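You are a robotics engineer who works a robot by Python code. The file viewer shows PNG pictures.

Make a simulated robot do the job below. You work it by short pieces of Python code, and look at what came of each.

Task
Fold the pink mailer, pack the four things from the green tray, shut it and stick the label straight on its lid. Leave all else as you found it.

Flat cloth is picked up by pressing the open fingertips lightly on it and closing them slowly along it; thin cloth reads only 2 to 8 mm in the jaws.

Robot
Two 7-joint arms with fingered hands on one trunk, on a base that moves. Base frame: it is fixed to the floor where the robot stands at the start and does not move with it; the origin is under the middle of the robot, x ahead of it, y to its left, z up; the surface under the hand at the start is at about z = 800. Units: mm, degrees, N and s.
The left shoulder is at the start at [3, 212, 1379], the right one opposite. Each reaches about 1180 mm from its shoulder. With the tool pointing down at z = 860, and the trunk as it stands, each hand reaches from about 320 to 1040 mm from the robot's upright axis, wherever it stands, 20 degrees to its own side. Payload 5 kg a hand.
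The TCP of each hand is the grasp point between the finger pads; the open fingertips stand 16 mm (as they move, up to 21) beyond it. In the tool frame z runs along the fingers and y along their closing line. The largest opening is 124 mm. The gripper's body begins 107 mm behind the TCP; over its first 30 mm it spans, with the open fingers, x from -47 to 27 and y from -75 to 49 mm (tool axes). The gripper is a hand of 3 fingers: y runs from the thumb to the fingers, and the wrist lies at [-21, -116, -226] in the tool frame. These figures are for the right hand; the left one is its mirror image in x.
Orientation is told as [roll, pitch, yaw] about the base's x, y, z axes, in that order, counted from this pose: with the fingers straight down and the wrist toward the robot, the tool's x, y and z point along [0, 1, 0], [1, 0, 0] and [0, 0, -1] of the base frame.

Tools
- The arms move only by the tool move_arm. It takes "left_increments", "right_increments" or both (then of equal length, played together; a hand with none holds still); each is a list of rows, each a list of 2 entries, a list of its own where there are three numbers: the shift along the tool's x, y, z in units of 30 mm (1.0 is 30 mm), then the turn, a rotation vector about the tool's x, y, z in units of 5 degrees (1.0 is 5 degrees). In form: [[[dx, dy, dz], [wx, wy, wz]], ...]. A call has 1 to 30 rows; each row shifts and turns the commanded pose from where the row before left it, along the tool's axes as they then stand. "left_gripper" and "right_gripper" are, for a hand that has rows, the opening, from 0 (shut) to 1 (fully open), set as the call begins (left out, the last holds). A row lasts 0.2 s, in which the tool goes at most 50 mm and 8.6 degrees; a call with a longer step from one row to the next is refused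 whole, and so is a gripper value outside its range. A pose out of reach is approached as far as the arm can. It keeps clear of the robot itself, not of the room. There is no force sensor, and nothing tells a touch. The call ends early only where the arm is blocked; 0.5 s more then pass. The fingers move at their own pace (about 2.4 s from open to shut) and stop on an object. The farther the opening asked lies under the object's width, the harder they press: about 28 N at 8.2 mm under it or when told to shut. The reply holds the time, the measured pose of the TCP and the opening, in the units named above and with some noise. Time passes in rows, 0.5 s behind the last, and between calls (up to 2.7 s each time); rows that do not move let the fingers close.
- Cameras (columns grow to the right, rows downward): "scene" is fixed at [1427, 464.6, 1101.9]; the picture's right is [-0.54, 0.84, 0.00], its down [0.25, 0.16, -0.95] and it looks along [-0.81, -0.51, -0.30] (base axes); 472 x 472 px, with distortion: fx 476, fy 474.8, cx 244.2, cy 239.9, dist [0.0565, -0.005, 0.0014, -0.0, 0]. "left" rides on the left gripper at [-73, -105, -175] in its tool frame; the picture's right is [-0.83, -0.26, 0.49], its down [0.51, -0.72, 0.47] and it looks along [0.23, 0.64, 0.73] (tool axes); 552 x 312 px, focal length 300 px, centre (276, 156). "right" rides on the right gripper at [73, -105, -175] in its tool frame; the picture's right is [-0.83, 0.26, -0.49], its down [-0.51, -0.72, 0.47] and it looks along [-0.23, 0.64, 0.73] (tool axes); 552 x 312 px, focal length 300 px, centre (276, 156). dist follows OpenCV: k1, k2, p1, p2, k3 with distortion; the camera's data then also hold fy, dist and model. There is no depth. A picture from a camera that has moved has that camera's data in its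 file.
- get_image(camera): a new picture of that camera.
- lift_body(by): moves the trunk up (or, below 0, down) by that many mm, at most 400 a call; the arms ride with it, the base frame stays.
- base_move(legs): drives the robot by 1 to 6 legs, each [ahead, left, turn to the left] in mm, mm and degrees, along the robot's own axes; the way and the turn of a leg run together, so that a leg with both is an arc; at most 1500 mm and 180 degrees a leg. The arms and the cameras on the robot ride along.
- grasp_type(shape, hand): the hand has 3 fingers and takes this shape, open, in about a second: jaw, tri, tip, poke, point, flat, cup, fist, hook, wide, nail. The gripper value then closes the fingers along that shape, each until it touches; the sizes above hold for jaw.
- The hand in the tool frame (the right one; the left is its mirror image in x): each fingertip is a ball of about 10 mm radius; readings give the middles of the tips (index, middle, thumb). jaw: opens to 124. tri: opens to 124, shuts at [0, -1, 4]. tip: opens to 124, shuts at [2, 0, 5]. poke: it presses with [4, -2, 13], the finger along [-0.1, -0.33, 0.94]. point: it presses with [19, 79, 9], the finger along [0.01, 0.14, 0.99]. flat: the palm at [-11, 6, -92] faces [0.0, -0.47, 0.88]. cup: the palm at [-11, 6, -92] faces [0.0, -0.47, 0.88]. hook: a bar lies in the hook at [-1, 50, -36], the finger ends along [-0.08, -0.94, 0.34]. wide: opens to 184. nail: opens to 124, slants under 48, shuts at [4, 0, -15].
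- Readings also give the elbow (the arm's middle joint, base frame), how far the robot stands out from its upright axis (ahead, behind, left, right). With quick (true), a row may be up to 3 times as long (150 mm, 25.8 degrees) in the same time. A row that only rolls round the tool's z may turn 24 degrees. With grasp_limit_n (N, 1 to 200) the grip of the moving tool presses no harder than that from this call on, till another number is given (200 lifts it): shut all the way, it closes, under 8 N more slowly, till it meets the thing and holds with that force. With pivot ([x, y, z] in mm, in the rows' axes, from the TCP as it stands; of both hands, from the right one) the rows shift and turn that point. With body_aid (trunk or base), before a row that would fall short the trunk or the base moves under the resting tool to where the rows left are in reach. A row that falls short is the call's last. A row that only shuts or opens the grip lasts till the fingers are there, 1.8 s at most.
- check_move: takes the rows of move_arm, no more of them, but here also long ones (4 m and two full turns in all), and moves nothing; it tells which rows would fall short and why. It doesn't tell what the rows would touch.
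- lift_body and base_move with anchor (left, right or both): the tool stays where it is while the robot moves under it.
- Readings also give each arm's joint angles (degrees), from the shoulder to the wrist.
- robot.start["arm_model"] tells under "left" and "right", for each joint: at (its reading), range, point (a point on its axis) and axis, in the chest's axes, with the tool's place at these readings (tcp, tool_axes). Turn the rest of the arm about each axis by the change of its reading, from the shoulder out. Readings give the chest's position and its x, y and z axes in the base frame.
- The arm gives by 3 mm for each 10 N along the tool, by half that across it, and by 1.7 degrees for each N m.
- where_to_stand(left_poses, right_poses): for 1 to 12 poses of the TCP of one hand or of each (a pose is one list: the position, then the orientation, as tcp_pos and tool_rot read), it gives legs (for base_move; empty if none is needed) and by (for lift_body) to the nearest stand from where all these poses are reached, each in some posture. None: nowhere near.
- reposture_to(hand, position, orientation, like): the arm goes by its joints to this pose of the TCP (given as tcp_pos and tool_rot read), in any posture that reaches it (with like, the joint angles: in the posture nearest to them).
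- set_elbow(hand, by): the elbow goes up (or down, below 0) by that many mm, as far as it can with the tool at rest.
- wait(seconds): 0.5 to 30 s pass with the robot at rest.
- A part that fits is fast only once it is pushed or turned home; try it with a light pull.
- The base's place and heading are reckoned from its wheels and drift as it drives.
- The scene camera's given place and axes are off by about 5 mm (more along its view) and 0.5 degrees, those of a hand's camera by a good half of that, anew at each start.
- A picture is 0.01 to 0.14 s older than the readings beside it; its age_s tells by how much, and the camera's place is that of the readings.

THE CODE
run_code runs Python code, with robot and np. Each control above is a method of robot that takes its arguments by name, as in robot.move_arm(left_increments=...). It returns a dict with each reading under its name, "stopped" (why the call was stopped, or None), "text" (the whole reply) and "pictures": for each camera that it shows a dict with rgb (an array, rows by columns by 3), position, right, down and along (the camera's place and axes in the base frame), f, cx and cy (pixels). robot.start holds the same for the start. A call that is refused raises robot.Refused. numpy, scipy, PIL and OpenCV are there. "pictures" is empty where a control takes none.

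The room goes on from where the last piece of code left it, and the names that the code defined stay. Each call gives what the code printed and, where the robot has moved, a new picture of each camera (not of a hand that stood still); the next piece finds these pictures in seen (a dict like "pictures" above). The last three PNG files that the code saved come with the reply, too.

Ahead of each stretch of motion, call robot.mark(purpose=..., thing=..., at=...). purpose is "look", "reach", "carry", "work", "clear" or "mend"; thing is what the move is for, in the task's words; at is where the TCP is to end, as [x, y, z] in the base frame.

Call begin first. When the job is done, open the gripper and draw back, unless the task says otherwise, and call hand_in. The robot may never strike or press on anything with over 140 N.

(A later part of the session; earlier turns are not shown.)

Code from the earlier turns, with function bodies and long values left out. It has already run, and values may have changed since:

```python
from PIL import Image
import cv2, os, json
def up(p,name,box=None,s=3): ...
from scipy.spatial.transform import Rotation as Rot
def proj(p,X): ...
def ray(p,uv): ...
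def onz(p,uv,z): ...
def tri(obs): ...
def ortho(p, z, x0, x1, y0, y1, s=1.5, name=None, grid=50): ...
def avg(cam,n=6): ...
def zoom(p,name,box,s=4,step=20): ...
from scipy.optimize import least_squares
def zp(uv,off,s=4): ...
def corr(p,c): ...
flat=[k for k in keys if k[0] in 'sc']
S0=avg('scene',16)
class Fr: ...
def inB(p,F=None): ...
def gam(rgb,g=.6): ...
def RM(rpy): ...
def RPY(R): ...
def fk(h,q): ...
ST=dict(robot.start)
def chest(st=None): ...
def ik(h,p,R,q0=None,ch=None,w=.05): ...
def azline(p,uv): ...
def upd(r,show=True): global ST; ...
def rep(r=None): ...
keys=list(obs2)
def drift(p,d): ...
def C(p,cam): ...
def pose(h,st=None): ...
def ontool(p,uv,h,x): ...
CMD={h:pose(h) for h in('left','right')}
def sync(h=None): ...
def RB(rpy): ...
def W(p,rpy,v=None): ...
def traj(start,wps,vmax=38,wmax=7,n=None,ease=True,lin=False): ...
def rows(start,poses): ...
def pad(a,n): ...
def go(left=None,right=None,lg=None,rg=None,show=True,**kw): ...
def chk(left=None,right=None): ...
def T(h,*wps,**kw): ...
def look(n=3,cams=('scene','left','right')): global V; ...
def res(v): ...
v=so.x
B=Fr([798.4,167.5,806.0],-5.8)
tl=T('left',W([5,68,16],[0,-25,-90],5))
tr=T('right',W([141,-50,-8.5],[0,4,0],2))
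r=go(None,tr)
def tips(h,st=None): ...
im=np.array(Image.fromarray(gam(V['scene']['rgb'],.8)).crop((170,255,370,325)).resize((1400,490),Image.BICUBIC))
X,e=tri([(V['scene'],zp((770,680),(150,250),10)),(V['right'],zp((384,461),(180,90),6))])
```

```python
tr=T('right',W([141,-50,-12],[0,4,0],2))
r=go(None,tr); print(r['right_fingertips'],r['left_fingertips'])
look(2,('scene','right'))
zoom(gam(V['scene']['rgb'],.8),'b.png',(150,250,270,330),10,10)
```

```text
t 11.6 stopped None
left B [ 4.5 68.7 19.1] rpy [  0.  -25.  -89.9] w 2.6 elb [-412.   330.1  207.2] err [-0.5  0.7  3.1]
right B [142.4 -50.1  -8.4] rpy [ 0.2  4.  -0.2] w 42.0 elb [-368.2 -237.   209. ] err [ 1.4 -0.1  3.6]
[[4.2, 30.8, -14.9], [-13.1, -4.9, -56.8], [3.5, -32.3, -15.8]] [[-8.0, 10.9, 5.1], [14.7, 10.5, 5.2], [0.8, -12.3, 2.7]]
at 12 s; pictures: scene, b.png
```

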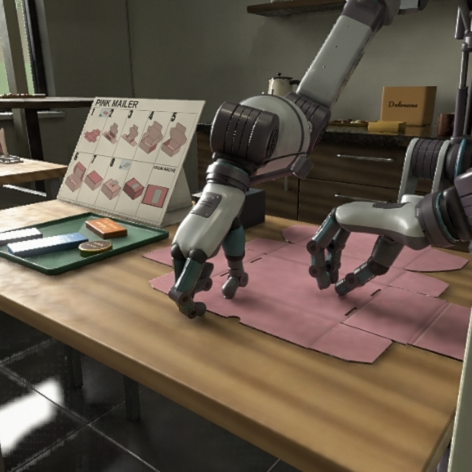

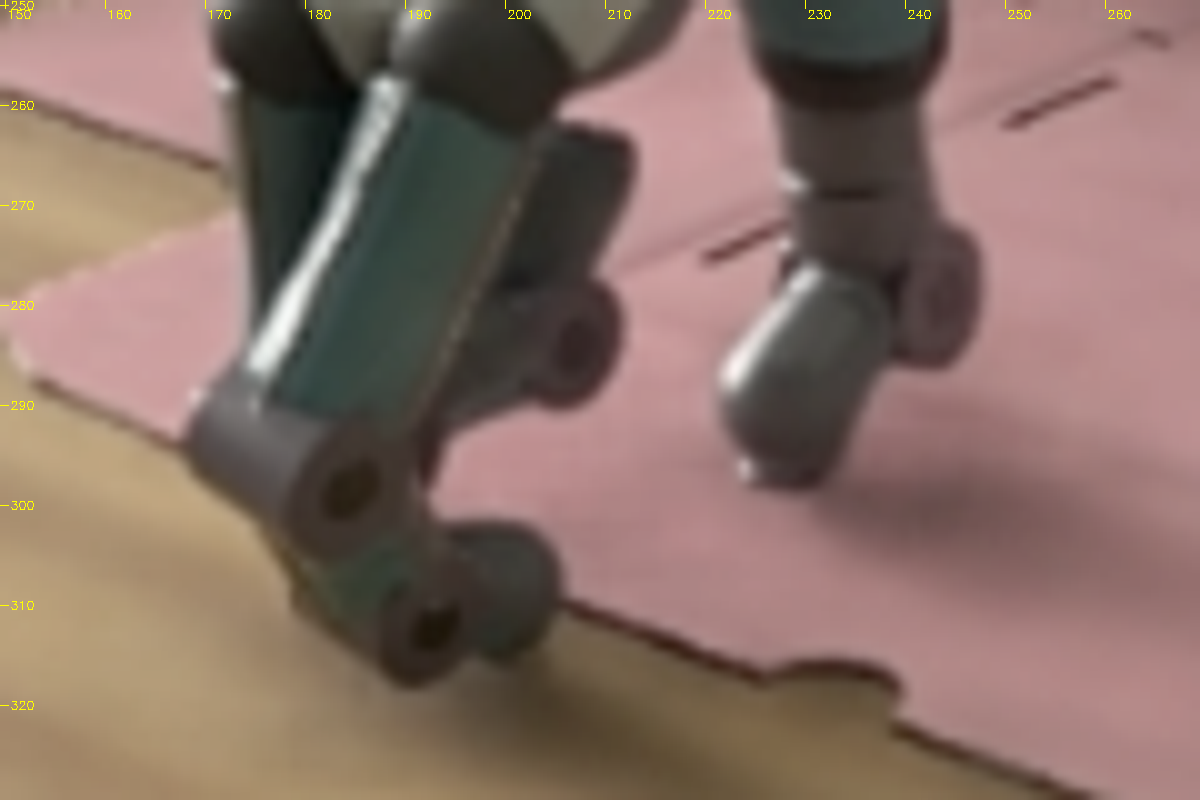

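```python
robot.mark(purpose='work',thing='pink mailer: fold the front wall up',at=B.w([20,-50,50]).tolist())
tr=T('right',W([138,-50,-10.3],[0,4,0],3),W([132,-50,-10.3],[0,4,0],3))
r=go(None,tr); print(r['right_fingertips'],r['left_fingertips'])
look(2,('scene','right'))
zoom(gam(V['right']['rgb'],.8),'a.png',(200,130,330,240),10,10)
zoom(gam(V['scene']['rgb'],.8),'b.png',(150,250,270,330),10,10)
```

```text
t 13.0 stopped None
left B [ 4.8 66.8 18.5] rpy [ -0.  -25.1 -89.9] w 3.4 elb [-408.8  326.9  206.9] err [-0.2 -1.2  2.5]
right B [133.9 -50.3  -8.4] rpy [ 0.2  3.8 -0.1] w 41.9 elb [-373.5 -241.2  203.8] err [ 1.9 -0.3  1.9]
[[3.0, 32.5, -13.7], [-13.1, -4.9, -56.8], [3.5, -32.3, -15.8]] [[-8.0, 10.9, 5.1], [14.7, 10.5, 5.2], [0.8, -12.3, 2.7]]
at 13 s; pictures: scene, right, a.png, b.png
```

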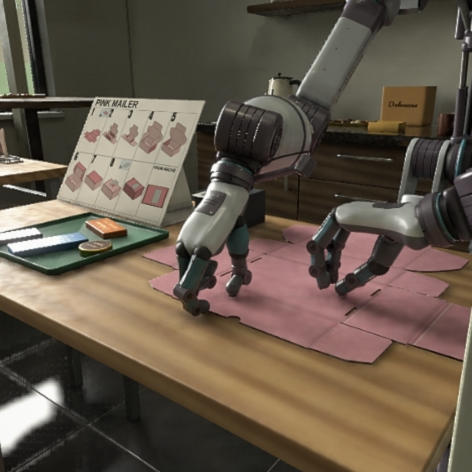

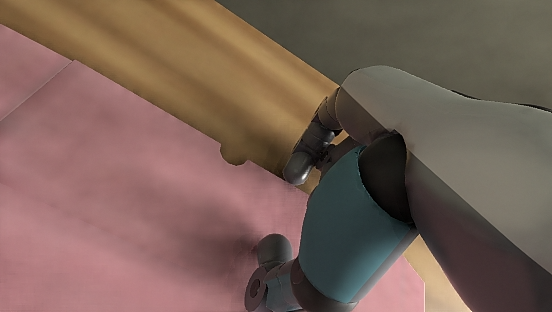

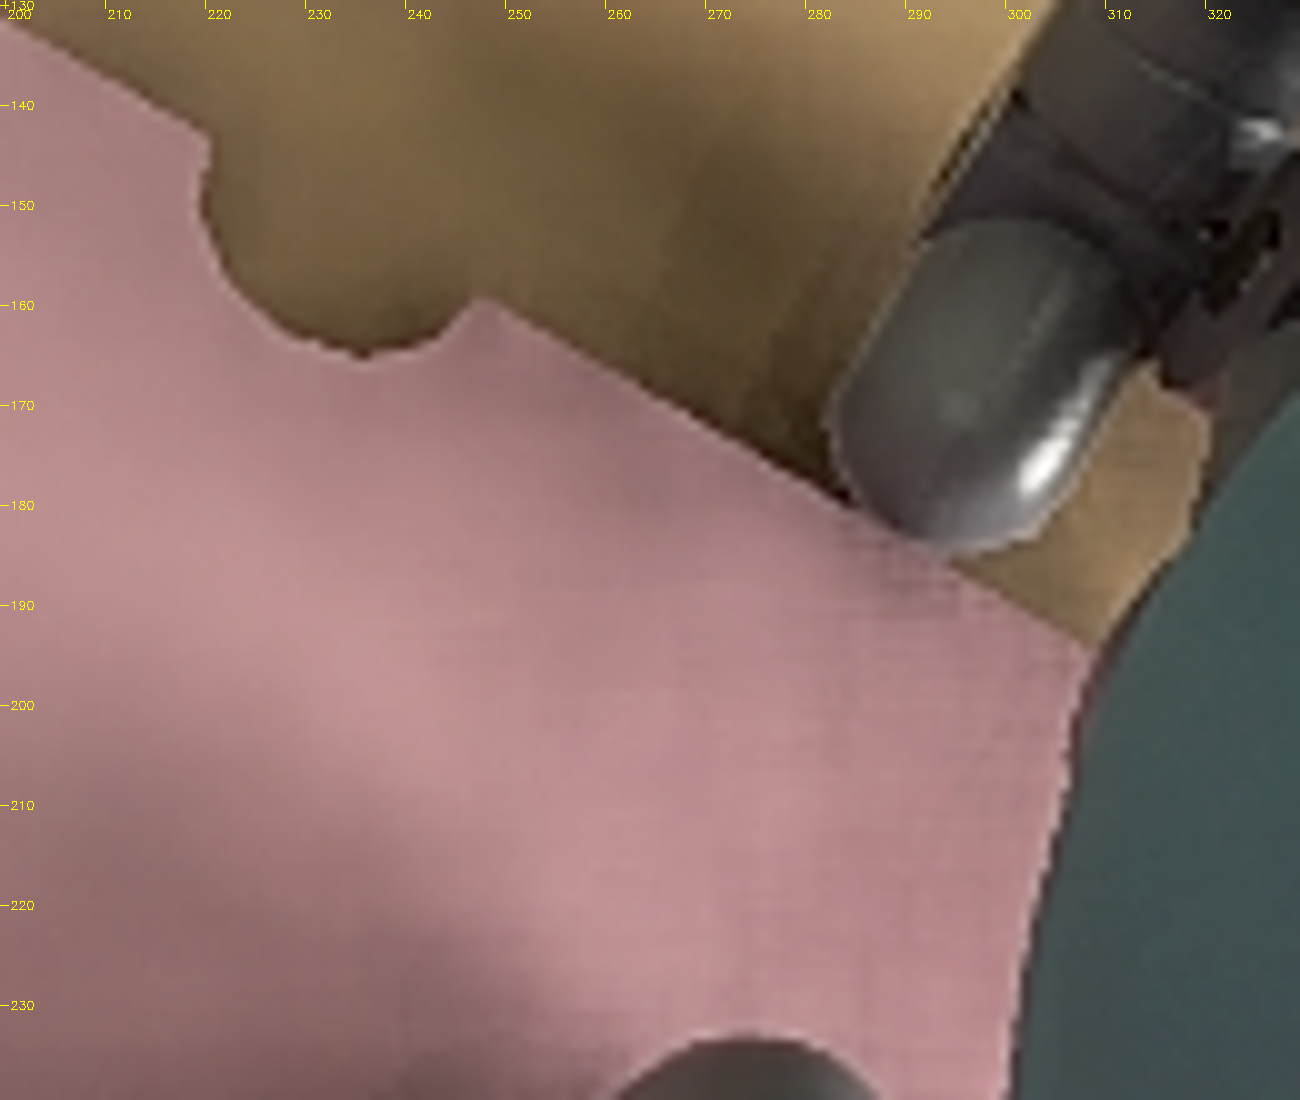

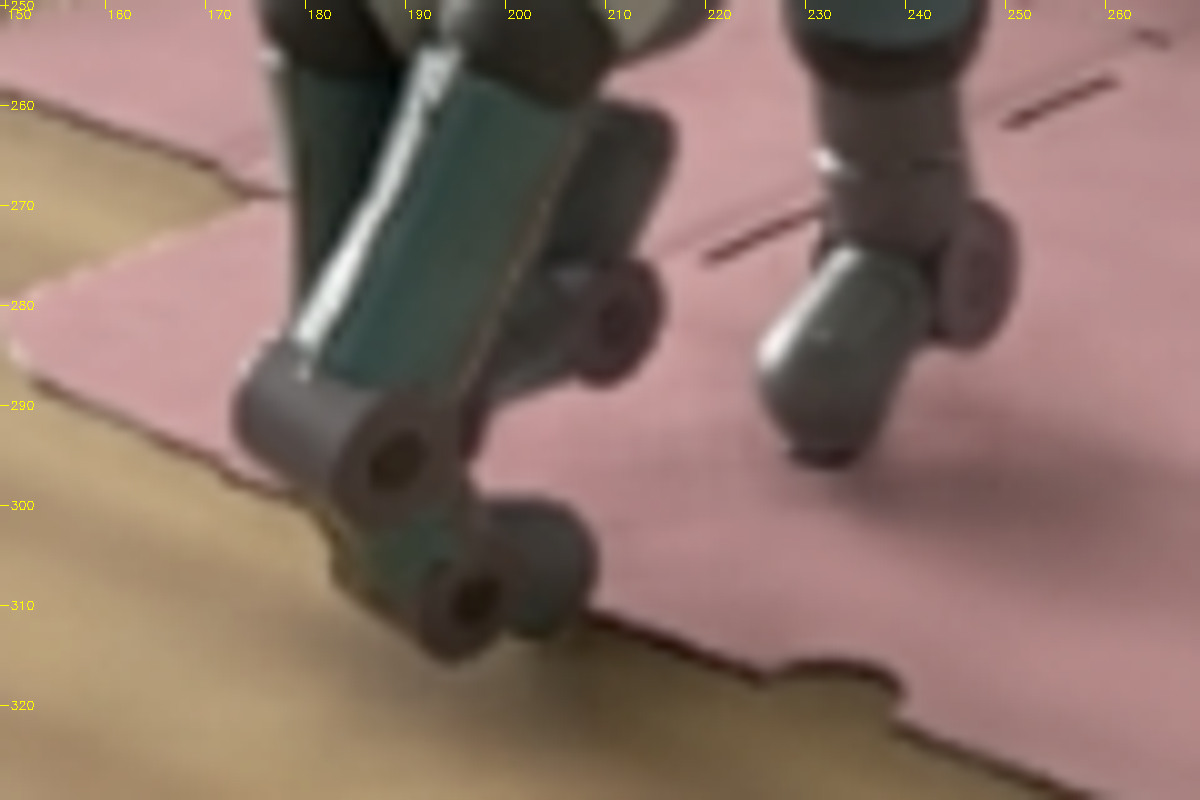

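```python
def arcF(a,r=82): return np.array([78+r*np.cos(np.radians(a))-32, -50, -9+r*np.sin(np.radians(a))])
tr=T('right',W([127.5,-50,-9.8],[0,4,0],2.5),W(arcF(7,81),[0,4,0],5),W(arcF(14,81),[0,4,0],6),W(arcF(21,81),[0,4,0],6))
r=go(None,tr); print(r['right_fingertips'],r['left_fingertips'])
look(2,('scene','right'))
zoom(gam(V['right']['rgb'],.8),'a.png',(200,130,330,240),10,10)
zoom(gam(V['scene']['rgb'],.8),'b.png',(130,210,410,380),5,10)
```

```text
t 15.7 stopped None
left B [ 4.2 69.7 19.6] rpy [  0.  -24.9 -89.8] w 3.8 elb [-410.5  329.   208.7] err [-0.8  1.7  3.6]
right B [122.3 -50.   20.8] rpy [ 0.3  4.1 -0.1] w 41.7 elb [-377.2 -255.3  199.7] err [0.7 0.  0.8]
[[3.7, 31.0, -15.0], [-13.1, -4.9, -56.8], [3.5, -32.3, -15.8]] [[-8.0, 10.9, 5.1], [14.7, 10.5, 5.2], [-0.9, -12.8, 3.2]]
at 16 s; pictures: scene, right, a.png, b.png
```

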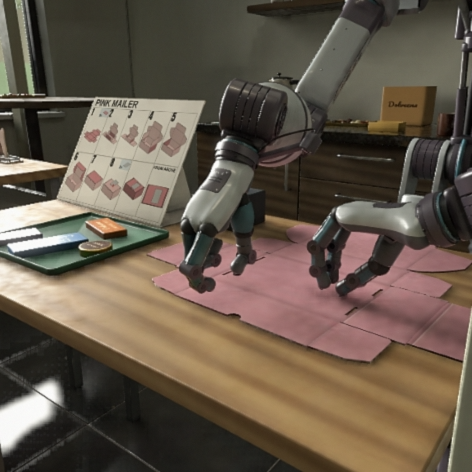

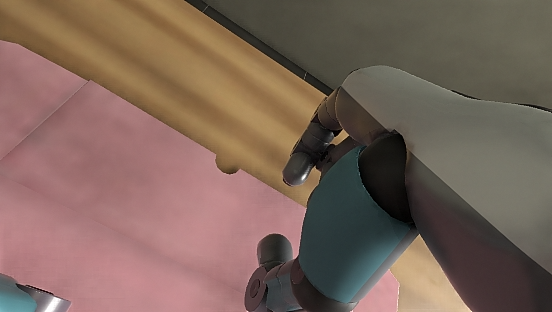

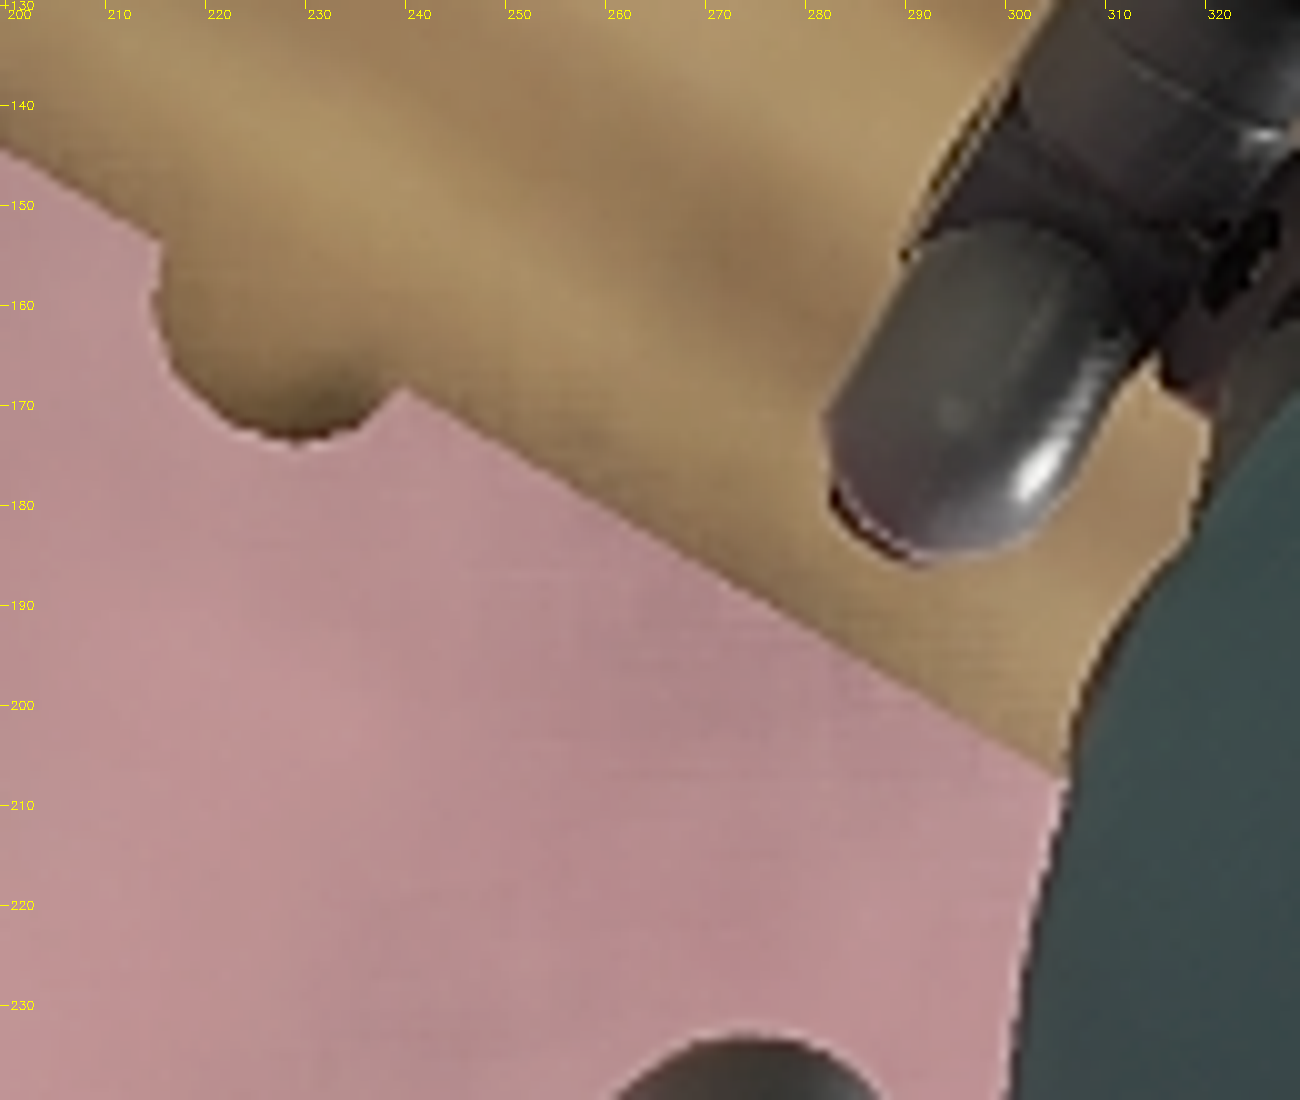

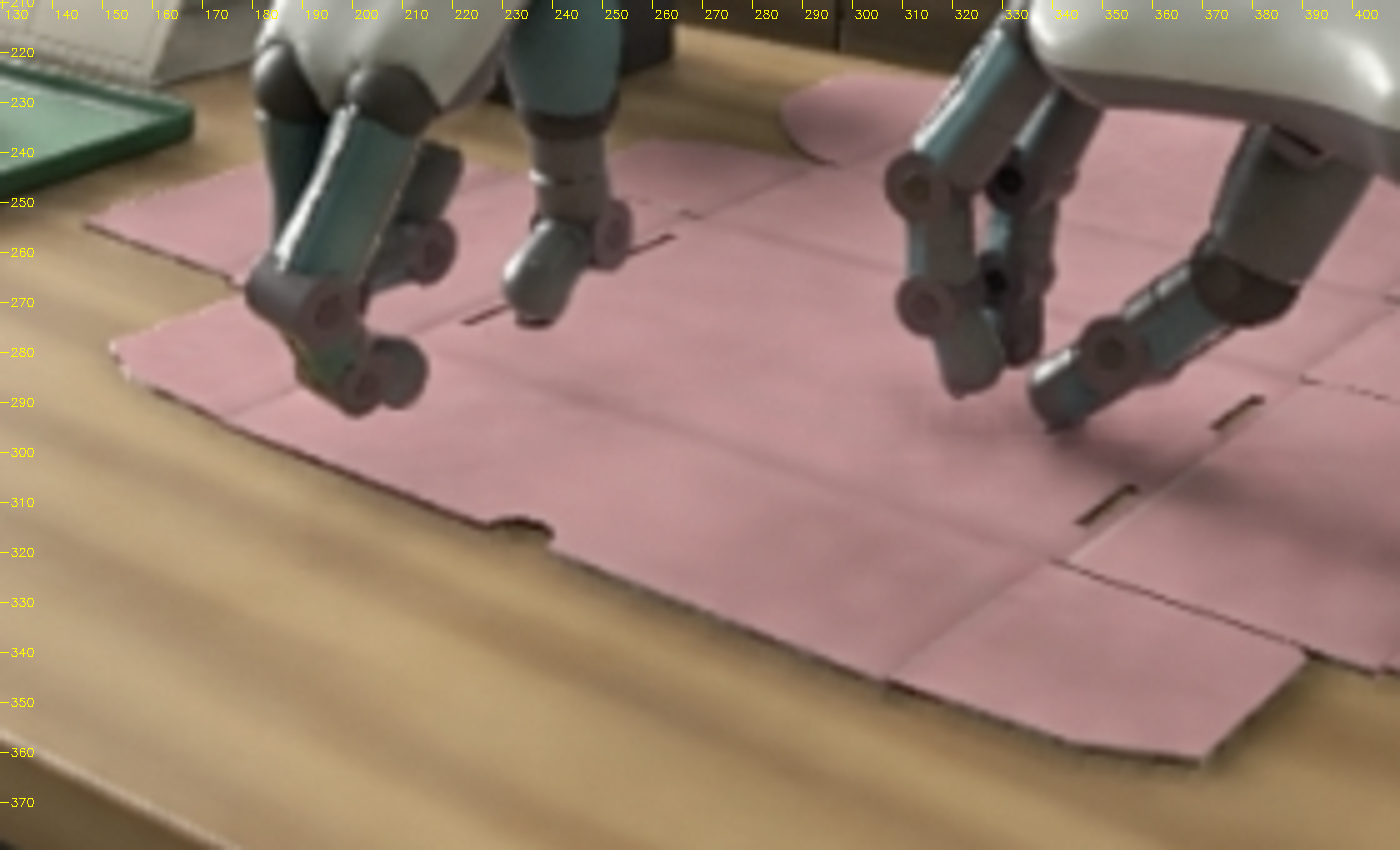

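```python
known=[(Fr([798.4,167.5,806.0],-5.8).w(p),uv) for p,uv in [([109.8,-48.5,9.4],(228,287.5)),([172.4,-48.9,3.9],(199.7,307.5)),([4.7,78.4,10.9],(341,287.5)),([19.4,57.3,18.6],(323,281.5))]]
res0=res
def res2(v):
    c=drift(corr(S0,v[:6]),v[19:22])
    return np.r_[res0(v),np.concatenate([(proj(c,X)-uv)/1.2 for X,uv in known]),(v[18]-802.7)/1]
so=least_squares(res2,v); v=so.x; print(so.cost)
CS=v[:18].reshape(3,6); DR=v[19:22]; print(np.round(CS,2).tolist(),v[18],np.round(DR,2).tolist())
PT=dict(zip(keys,v[22:].reshape(-1,3)))
c=np.mean([PT[k] for k in flat],0); dv=sum(PT[a]-PT[b] for a,b in[('sLF','sRF'),('sLR','sRR'),('cLF','cRF'),('cLR','cRR')])
B0=Fr(c,np.degrees(np.arctan2(-dv[0],dv[1]))); print(B0.c,B0.yaw)
for k in keys: print(k,B0.l(PT[k]),end='; ')
def rot(ax,a): return Rot.from_rotvec(np.array(ax,float)*np.radians(a)).as_matrix()
A0=dict(F=0,K=0,lid=0,tuck=0,eLF=0,eRF=0,eLR=0,eRR=0,oL=0,oR=0,iL=0,iR=0,wL=0,wR=0)
def model(A):
    A={**A0,**A}; out={}
    def hinge(par,pt,ax,a):
        R=rot(ax,a); pt=np.array(pt,float); return lambda X:par((np.asarray(X,float)-pt)@R.T+pt)
    def P3(l): return np.array([[a,b,0] for a,b in l],float)
    I=lambda X:np.asarray(X,float); fn={}
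    out['base']=P3([(78,117),(78,-117),(-78,-117),(-78,117)])
    for i,(a,b) in enumerate([(40,1),(40,-1),(-40,1),(-40,-1)]): out['slot%d'%i]=P3([(a-15.5,b*109.8),(a+15.5,b*109.8),(a+15.5,b*114),(a-15.5,b*114)])
    fn['F']=F=hinge(I,(78,0,0),(0,-1,0),A['F']); out['F']=F(P3([(78,114.5),(159.5,114.5),(159.5,11.4),(151,8),(148,0),(151,-8),(159.5,-11.4),(159.5,-114.5),(78,-114.5)]))
    fn['K']=K=hinge(I,(-78,0,0),(0,1,0),A['K']); out['K']=K(P3([(-78,114.5),(-161,114.5),(-161,-114.5),(-78,-114.5)]))
    fn['lid']=Ld=hinge(K,(-161,0,0),(0,1,0),A['lid']); out['lid']=Ld(P3([(-161,108),(-314,108),(-314,-108),(-161,-108)]))
    fn['tuck']=Tk=hinge(Ld,(-314,0,0),(0,1,0),A['tuck']); out['tuck']=Tk(P3([(-314,103),(-378,103),(-391,90),(-391,-90),(-378,-103),(-314,-103)]))
    for s,n in((1,'L'),(-1,'R')):
        for sg,m,par in((1,'F',F),(-1,'R',K)):
            fn['e'+n+m]=E=hinge(par,(0,s*114.5,0),(s,0,0),A['e'+n+m]); out['e'+n+m]=E(P3([(sg*80,s*114.5),(sg*81,s*186.5),(sg*141,s*186.5),(sg*155,s*163),(sg*158,s*114.5)]))
        fn['o'+n]=O=hinge(I,(0,s*117.5,0),(s,0,0),A['o'+n]); out['o'+n]=O(P3([(77.5,s*117.5),(77.5,s*201),(-77.5,s*201),(-77.5,s*117.5)]))
        fn['t'+n]=Tp=hinge(O,(0,s*201,0),(s,0,0),A['i'+n]/2)
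        fn['i'+n]=In=hinge(Tp,(0,s*207.5,0),(s,0,0),A['i'+n]/2); out['i'+n]=In(P3([(74,s*207.5),(70.5,s*287.5),(-70.5,s*287.5),(-74,s*207.5)]))
        fn['w'+n]=Wg=hinge(Ld,(0,s*108,0),(s,0,0),A['w'+n]); out['w'+n]=Wg(P3([(-162,s*108),(-166,s*125),(-180,s*145),(-200,s*164),(-225,s*181),(-282,s*181),(-304,s*108)]))
    return out,fn
def overlay(p,A,name,box=None,s=3,F=None,g=.8,only=None):
    F=F or B; H,Wd=p['rgb'].shape[:2]; box=box or(0,0,Wd,H)
    im=np.array(Image.fromarray(gam(p['rgb'],g)).crop(box).resize((int((box[2]-box[0])*s),int((box[3]-box[1])*s)),Image.BICUBIC))
    for k,X in model(A)[0].items():
        if only and k not in only: continue
        X=np.concatenate([np.linspace(X[i],X[(i+1)%len(X)],8) for i in range(len(X))]); Xw=F.w(X)
        ok=(Xw-p['position'])@p['along']>20
        uv=(proj(p,Xw)-box[:2]+.5)*s
        for i in range(len(uv)-1):
            if ok[i] and ok[i+1] and np.abs(uv[i:i+2]).max()<5000: cv2.line(im,tuple(uv[i].astype(int).tolist()),tuple(uv[i+1].astype(int).tolist()),(0,255,0),1,cv2.LINE_AA)
    for u in range(int(np.ceil(box[0]/20)*20),box[2],20):
        c=int((u-box[0]+.5)*s); cv2.line(im,(c,0),(c,8),(255,255,0),1); cv2.putText(im,str(u),(c+2,18),0,.4,(255,255,0),1)
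    for u in range(int(np.ceil(box[1]/20)*20),box[3],20):
        c=int((u-box[1]+.5)*s); cv2.line(im,(0,c),(8,c),(255,255,0),1); cv2.putText(im,str(u),(10,c+4),0,.4,(255,255,0),1)
    Image.fromarray(im).save(name)
def fit(ob,free,A,F=None,pose_=True):
    # ob: (camera, panel, flat point, pixel)
    F=F or B
    def un(x):
        A2=dict(A); A2.update(dict(zip(free,x[3:]))); return Fr(F.c+[x[0],x[1],0],F.yaw+x[2]),A2
    def f(x):
        F2,A2=un(x); fn=model(A2)[1]; fn['base']=lambda X:np.asarray(X,float)
        return np.r_[np.concatenate([proj(p,F2.w(fn[k](np.array([X[0],X[1],0.]))))-np.array(uv) for p,k,X,uv in ob]),x[:3]*(.01 if pose_ else 100)]
    s=least_squares(f,np.r_[0,0,0,[A.get(k,0) for k in free]]); F2,A2=un(s.x)
    print('fit',F2.c,round(F2.yaw,2),{k:round(float(A2[k]),1) for k in free},'res',s.fun[:-3]); return F2,A2
look(2)
z5=lambda uv:zp(uv,(130,210),5)
sV=V['scene']
B1,A=fit([(sV,'base',(40,111.8),z5((1106,505))),(sV,'base',(-40,111.8),z5((1238,413))),(sV,'base',(78,116),z5((1048,560))),(sV,'oR',(70.5,-287.5),z5((82,224))),(sV,'base',(-78,-116),z5((703,217))),
 (sV,'F',(159.5,114.5),z5((884,679))),(sV,'F',(159.5,11.4),z5((548,545))),(V['right'],'F',(159.5,11.4),zp((160,240),(200,130),10)),(V['right'],'F',(159.5,-11.4),zp((405,386),(200,130),10))],['F'],{},B0)
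overlay(sV,A,'a.png',(130,170,472,380),4,B1); overlay(V['left'],A,'b.png',None,2.5,B1); overlay(V['right'],A,'c.png',None,2.5,B1)
```

```text
29.726202881296924
[[3.93, 5.33, -3.99, -0.55, -0.15, -0.11], [-1.51, 2.39, 4.42, -0.16, 0.02, 0.18], [0.53, 0.01, 0.5, -0.0, -0.28, 0.1]] 803.0385012533825 [-0.54, 0.72, 0.1]
[798.6 167.  803.1] -5.701004268105165
sLF [ 40.  112.4   0. ]; sLR [-40.6 112.1   0. ]; sRF [  40.4 -111.8    0. ]; sRR [ -40.4 -112.4   -0. ]; cLF [ 78.4 116.5   0.1]; cLR [-77.9 116.2  -0. ]; cRF [  78.2 -116.2    0. ]; cRR [ -78.1 -116.8   -0.1]; fL [158.3 115.5  -0.9]; fR [ 158.7 -113.9   -1.5]; nL [159.7  11.7  -0.4]; nR [159.7 -11.   -0.5]; eLF1 [ 82.5 186.8  -0.3]; eLF2 [141.5 187.6  -0. ]; eLF3 [155.2 163.7  -0.4]; eLR1 [-83.  187.4   0.2]; eLR2 [-141.2  187.5   -0.5]; oLF [ 77.1 202.2  -0.3]; oLR [-78.4 201.9   0.2]; iRF [  71.3 -287.9   -0.5]; iRR [ -69.4 -288.9   -0.2]; oRF [  77.  -201.5   -0.7]; eRF2 [ 141.8 -186.3   -1. ]; eRF3 [ 154.4 -162.9   -0.2]; eRR1 [ -81.8 -186.9   -0.7]; eRR2 [-139.7 -189.2    0.3]; hL [-161.6  108.1    0.2]; iLF [ 70.5 288.5  -0. ]; iLR [-71.3 289.   -0. ]; fit [795.5 168.4 803.1] -6.96 {'F': 1.4} res [ 0.2  0.3 -0.7  0.4  0.9  0.2  0.2 -0.3 -0.7  0.3 -1.2 -0.7 -0.3  0.1 -0.6 -0.  -0.3  0.2]
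at 16 s; pictures: a.png, b.png, c.png
```

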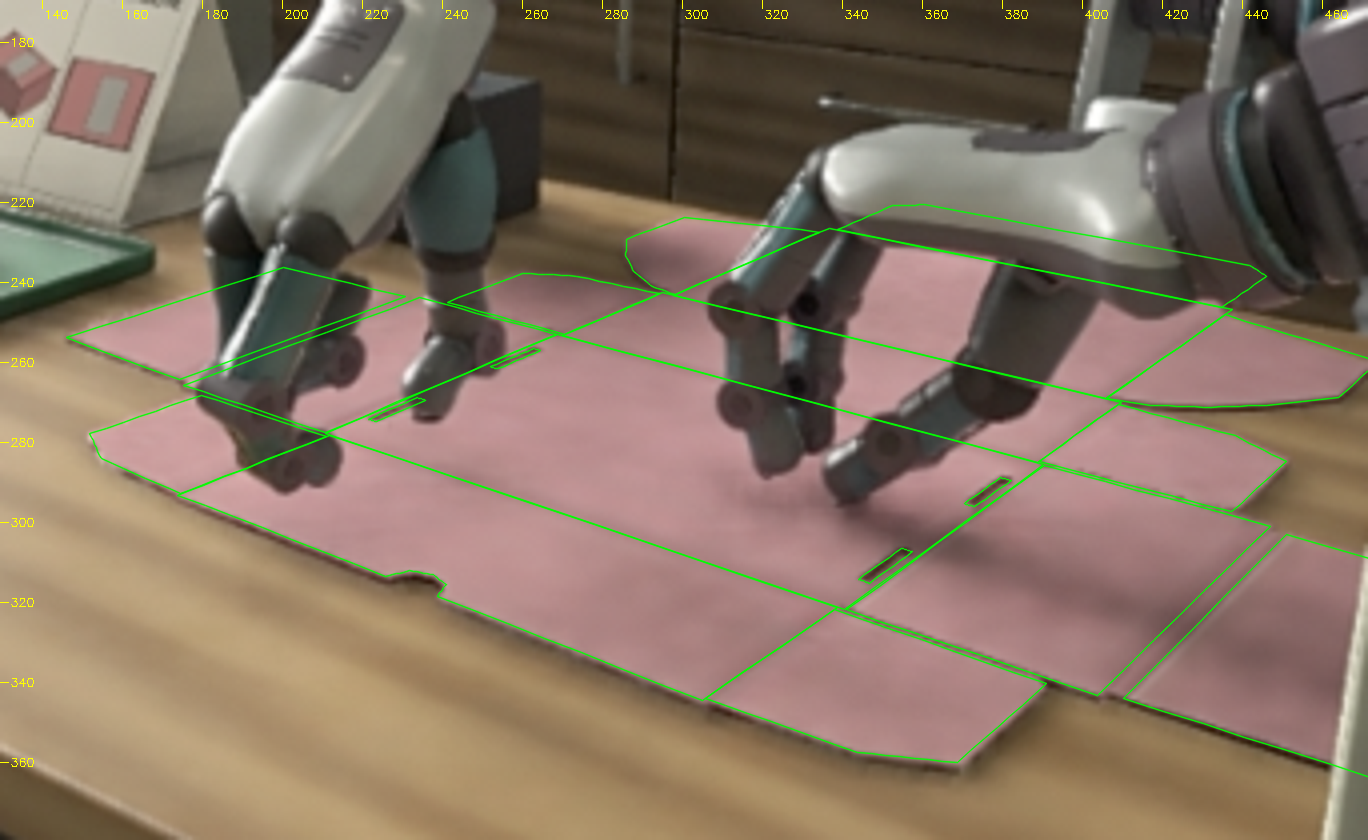

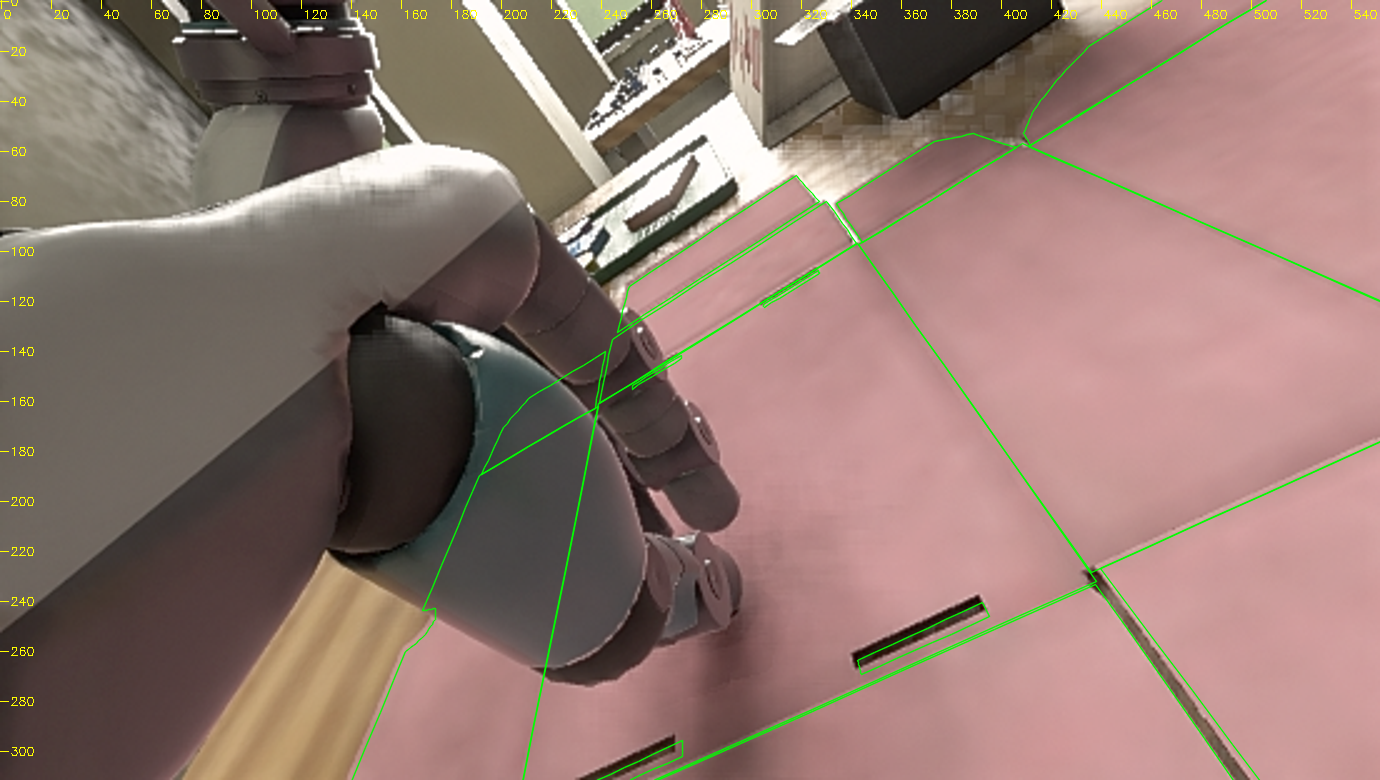

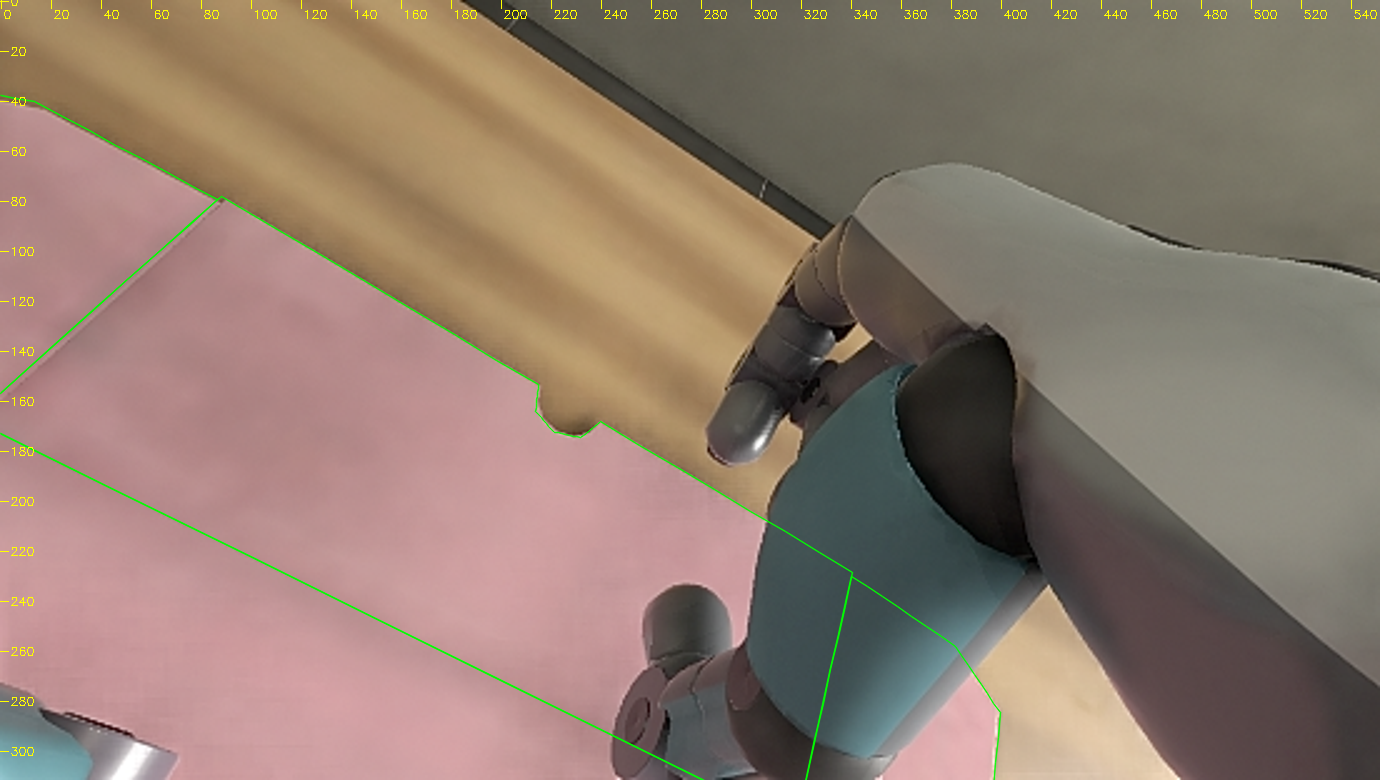

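```python
B=B1; rep()
sV=V['scene']
for nm,uv,x in [('iPIP',z5((322,311)),14),('iDIP',z5((365,383)),13),('iball',z5((398,373)),3.5),('tIP',z5((617,230)),14),('tball',z5((535,287)),3.5),('tnail',z5((535,323)),3.5)]:
    print(nm,ontool(sV,uv,'right',x))
for nm,uv,x in [('mPIP',z5((912,186)),26),('mDIP',z5((926,305)),25),('mball',z5((970,365)),15),('mnail',z5((960,396)),15),('tIP',z5((1112,352)),11),('tball',z5((1058,400)),0),('tnail',z5((1055,431)),0),('tMCP',z5((1240,290)),12)]:
    print('L',nm,ontool(sV,uv,'left',x))
zoom(gam(avg('scene',12)['rgb'],.6),'a.png',(175,235,265,305),14,10)
zoom(gam(avg('scene',12)['rgb'],.6),'b.png',(295,235,385,305),14,10)
```

```text
t 15.7 stopped None
left B [ 5.7 69.2 22.5] rpy [  0.  -24.9 -88.6] w 3.8 elb [-414.2  320.1  211.6] err [-0.9  1.7  3.6]
right B [126.2 -48.   23.7] rpy [0.3 4.1 1.1] w 41.7 elb [-369.  -263.5  202.6] err [0.7 0.  0.8]
iPIP [ 14.   66.4 -49.4]
iDIP [ 13.   52.4 -22.7]
iball [  3.5  30.1 -13.8]
tIP [ 14.  -55.9 -28. ]
tball [  3.5 -29.5 -17. ]
tnail [  3.5 -28.5  -5.7]
L mPIP [ 26.   48.6 -36.1]
L mDIP [25.  28.4 -6.3]
L mball [15.  11.2  7.2]
L mnail [15.   9.2 18. ]
L tIP [ 11.  -21.1 -23.1]
L tball [  0.  -12.5   7.7]
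L tnail [  0.  -16.4  16.9]
L tMCP [ 12.  -41.7 -63.2]
at 16 s; pictures: a.png, b.png
```

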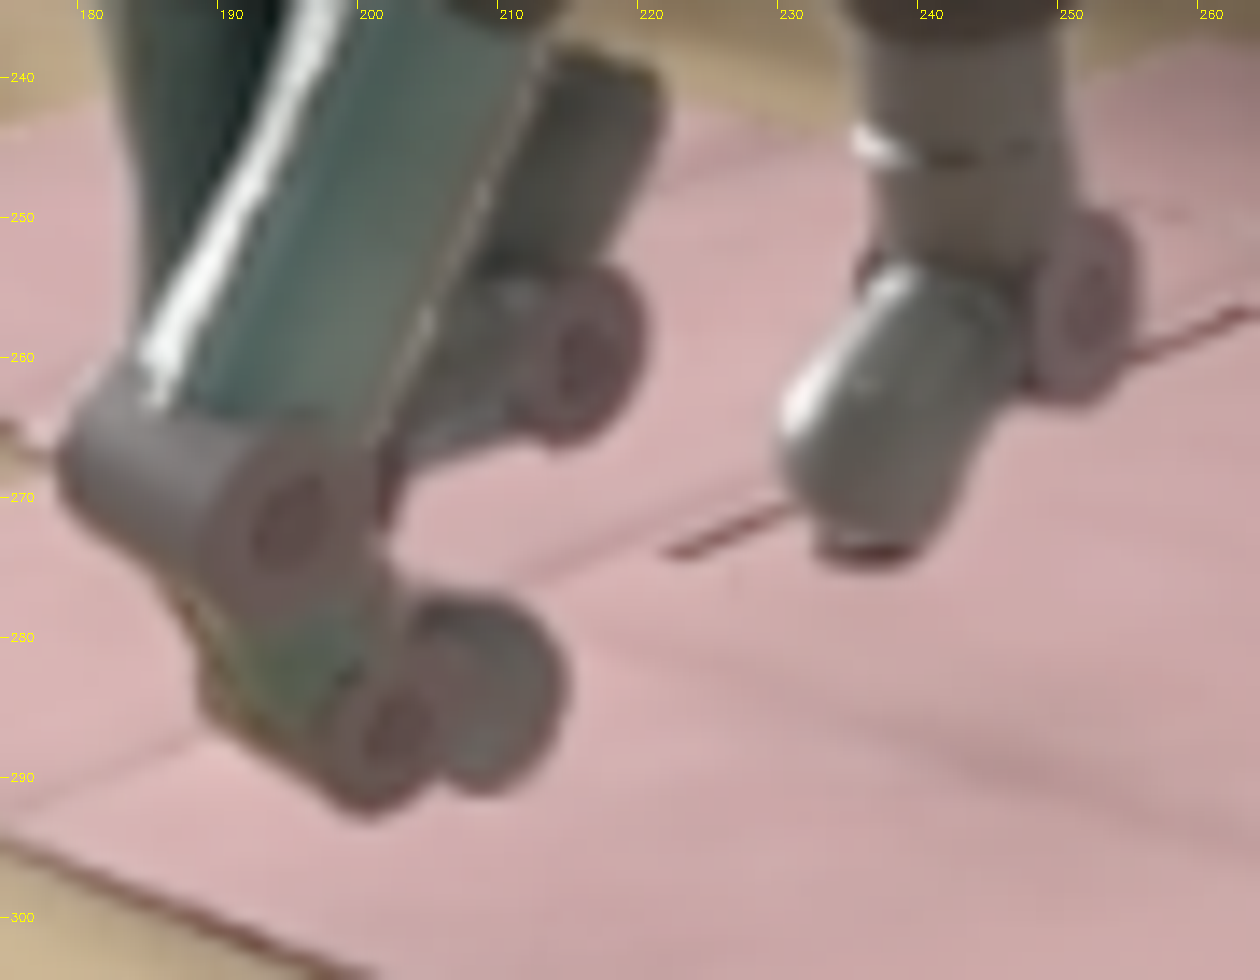

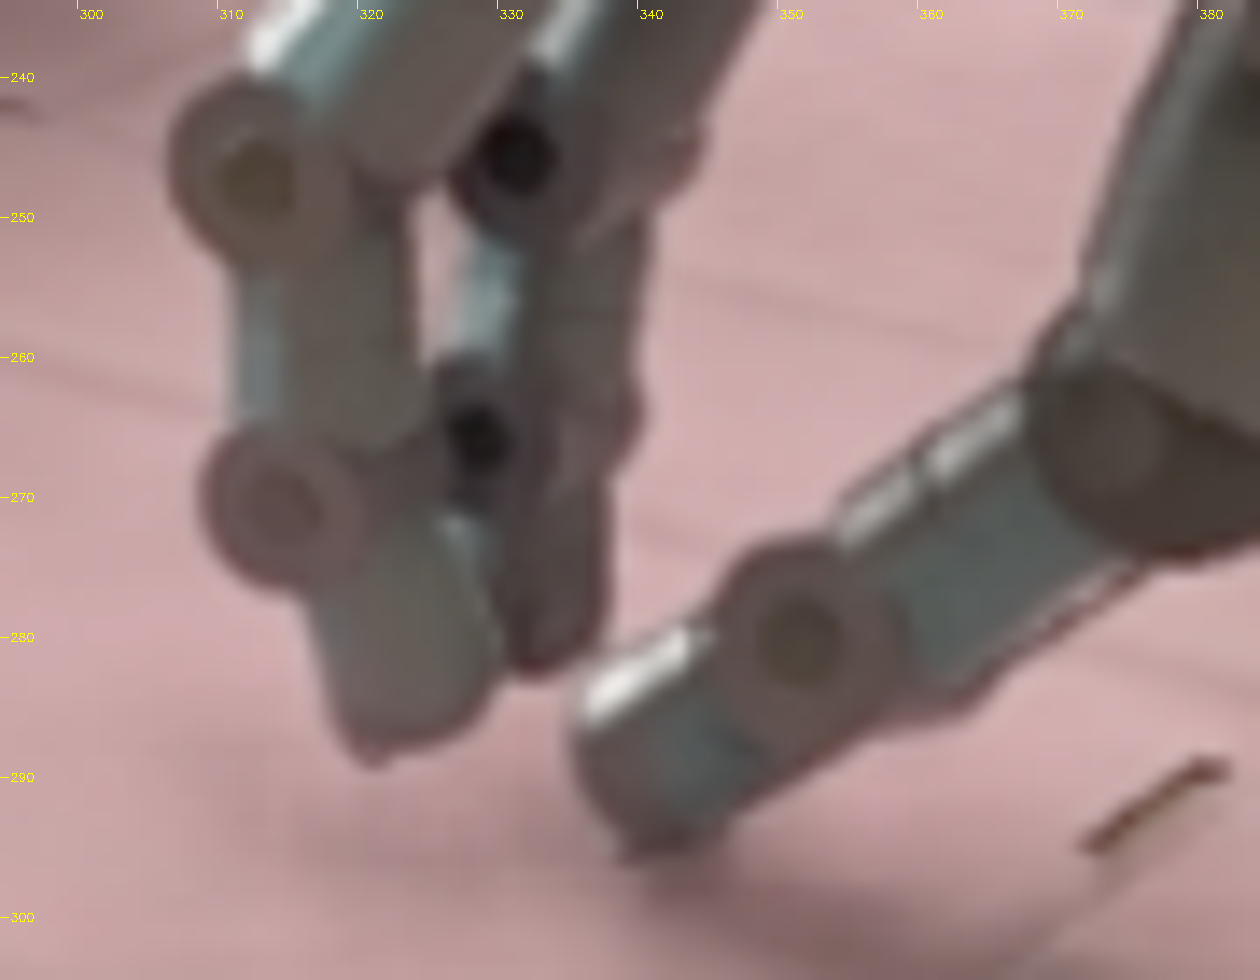

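```python
robot.mark(purpose='mend',thing='pink mailer: catch the front wall again and fold it up',at=B.w([125,-28,15]).tolist())
def edgeF(a,d,v=-28): 
    r=81.5-d; return np.array([78+r*np.cos(np.radians(a))+8.5-31.5, v, -1+r*np.sin(np.radians(a))+5.2-12.7])
pl=B.l(CMD['left'][0]); 
tl=traj(CMD['left'],[(B.w(pl+[0,0,-3.2]),CMD['left'][1],2)])
tr=T('right',W([139,-32,10],[0,4,0],14),W([141,-28,-5.7],[0,4,0],7),W([136,-28,-6.2],[0,4,0],3),W([133.3,-28,-5.6],[0,4,0],2.5),W(edgeF(6,4.5),[0,4,0],3),W(edgeF(13,5.5),[0,4,0],4))
r=go(tl,tr); print(r['right_fingertips'],r['left_fingertips'])
look(2)
overlay(V['right'],dict(F=13),'a.png',(60,40,340,312),4)
overlay(V['scene'],dict(F=13),'b.png',(130,210,410,380),5)
```

```text
t 18.7 stopped None
left B [ 5.9 69.8 22.3] rpy [  0.1 -25.  -88.7] w 3.9 elb [-414.2  320.1  211.6] err [-0.6  2.3  6.6]
right B [129.4 -28.9   7.5] rpy [0.2 4.1 0.1] w 41.7 elb [-362.  -248.7  205.9] err [ 0.4 -0.9 -1. ]
[[2.8, 31.6, -14.1], [-13.1, -4.9, -56.8], [3.5, -32.3, -15.8]] [[-8.0, 10.9, 5.1], [14.7, 10.5, 5.2], [0.0, -11.8, 3.2]]
at 19 s; pictures: scene, right, a.png, b.png
```

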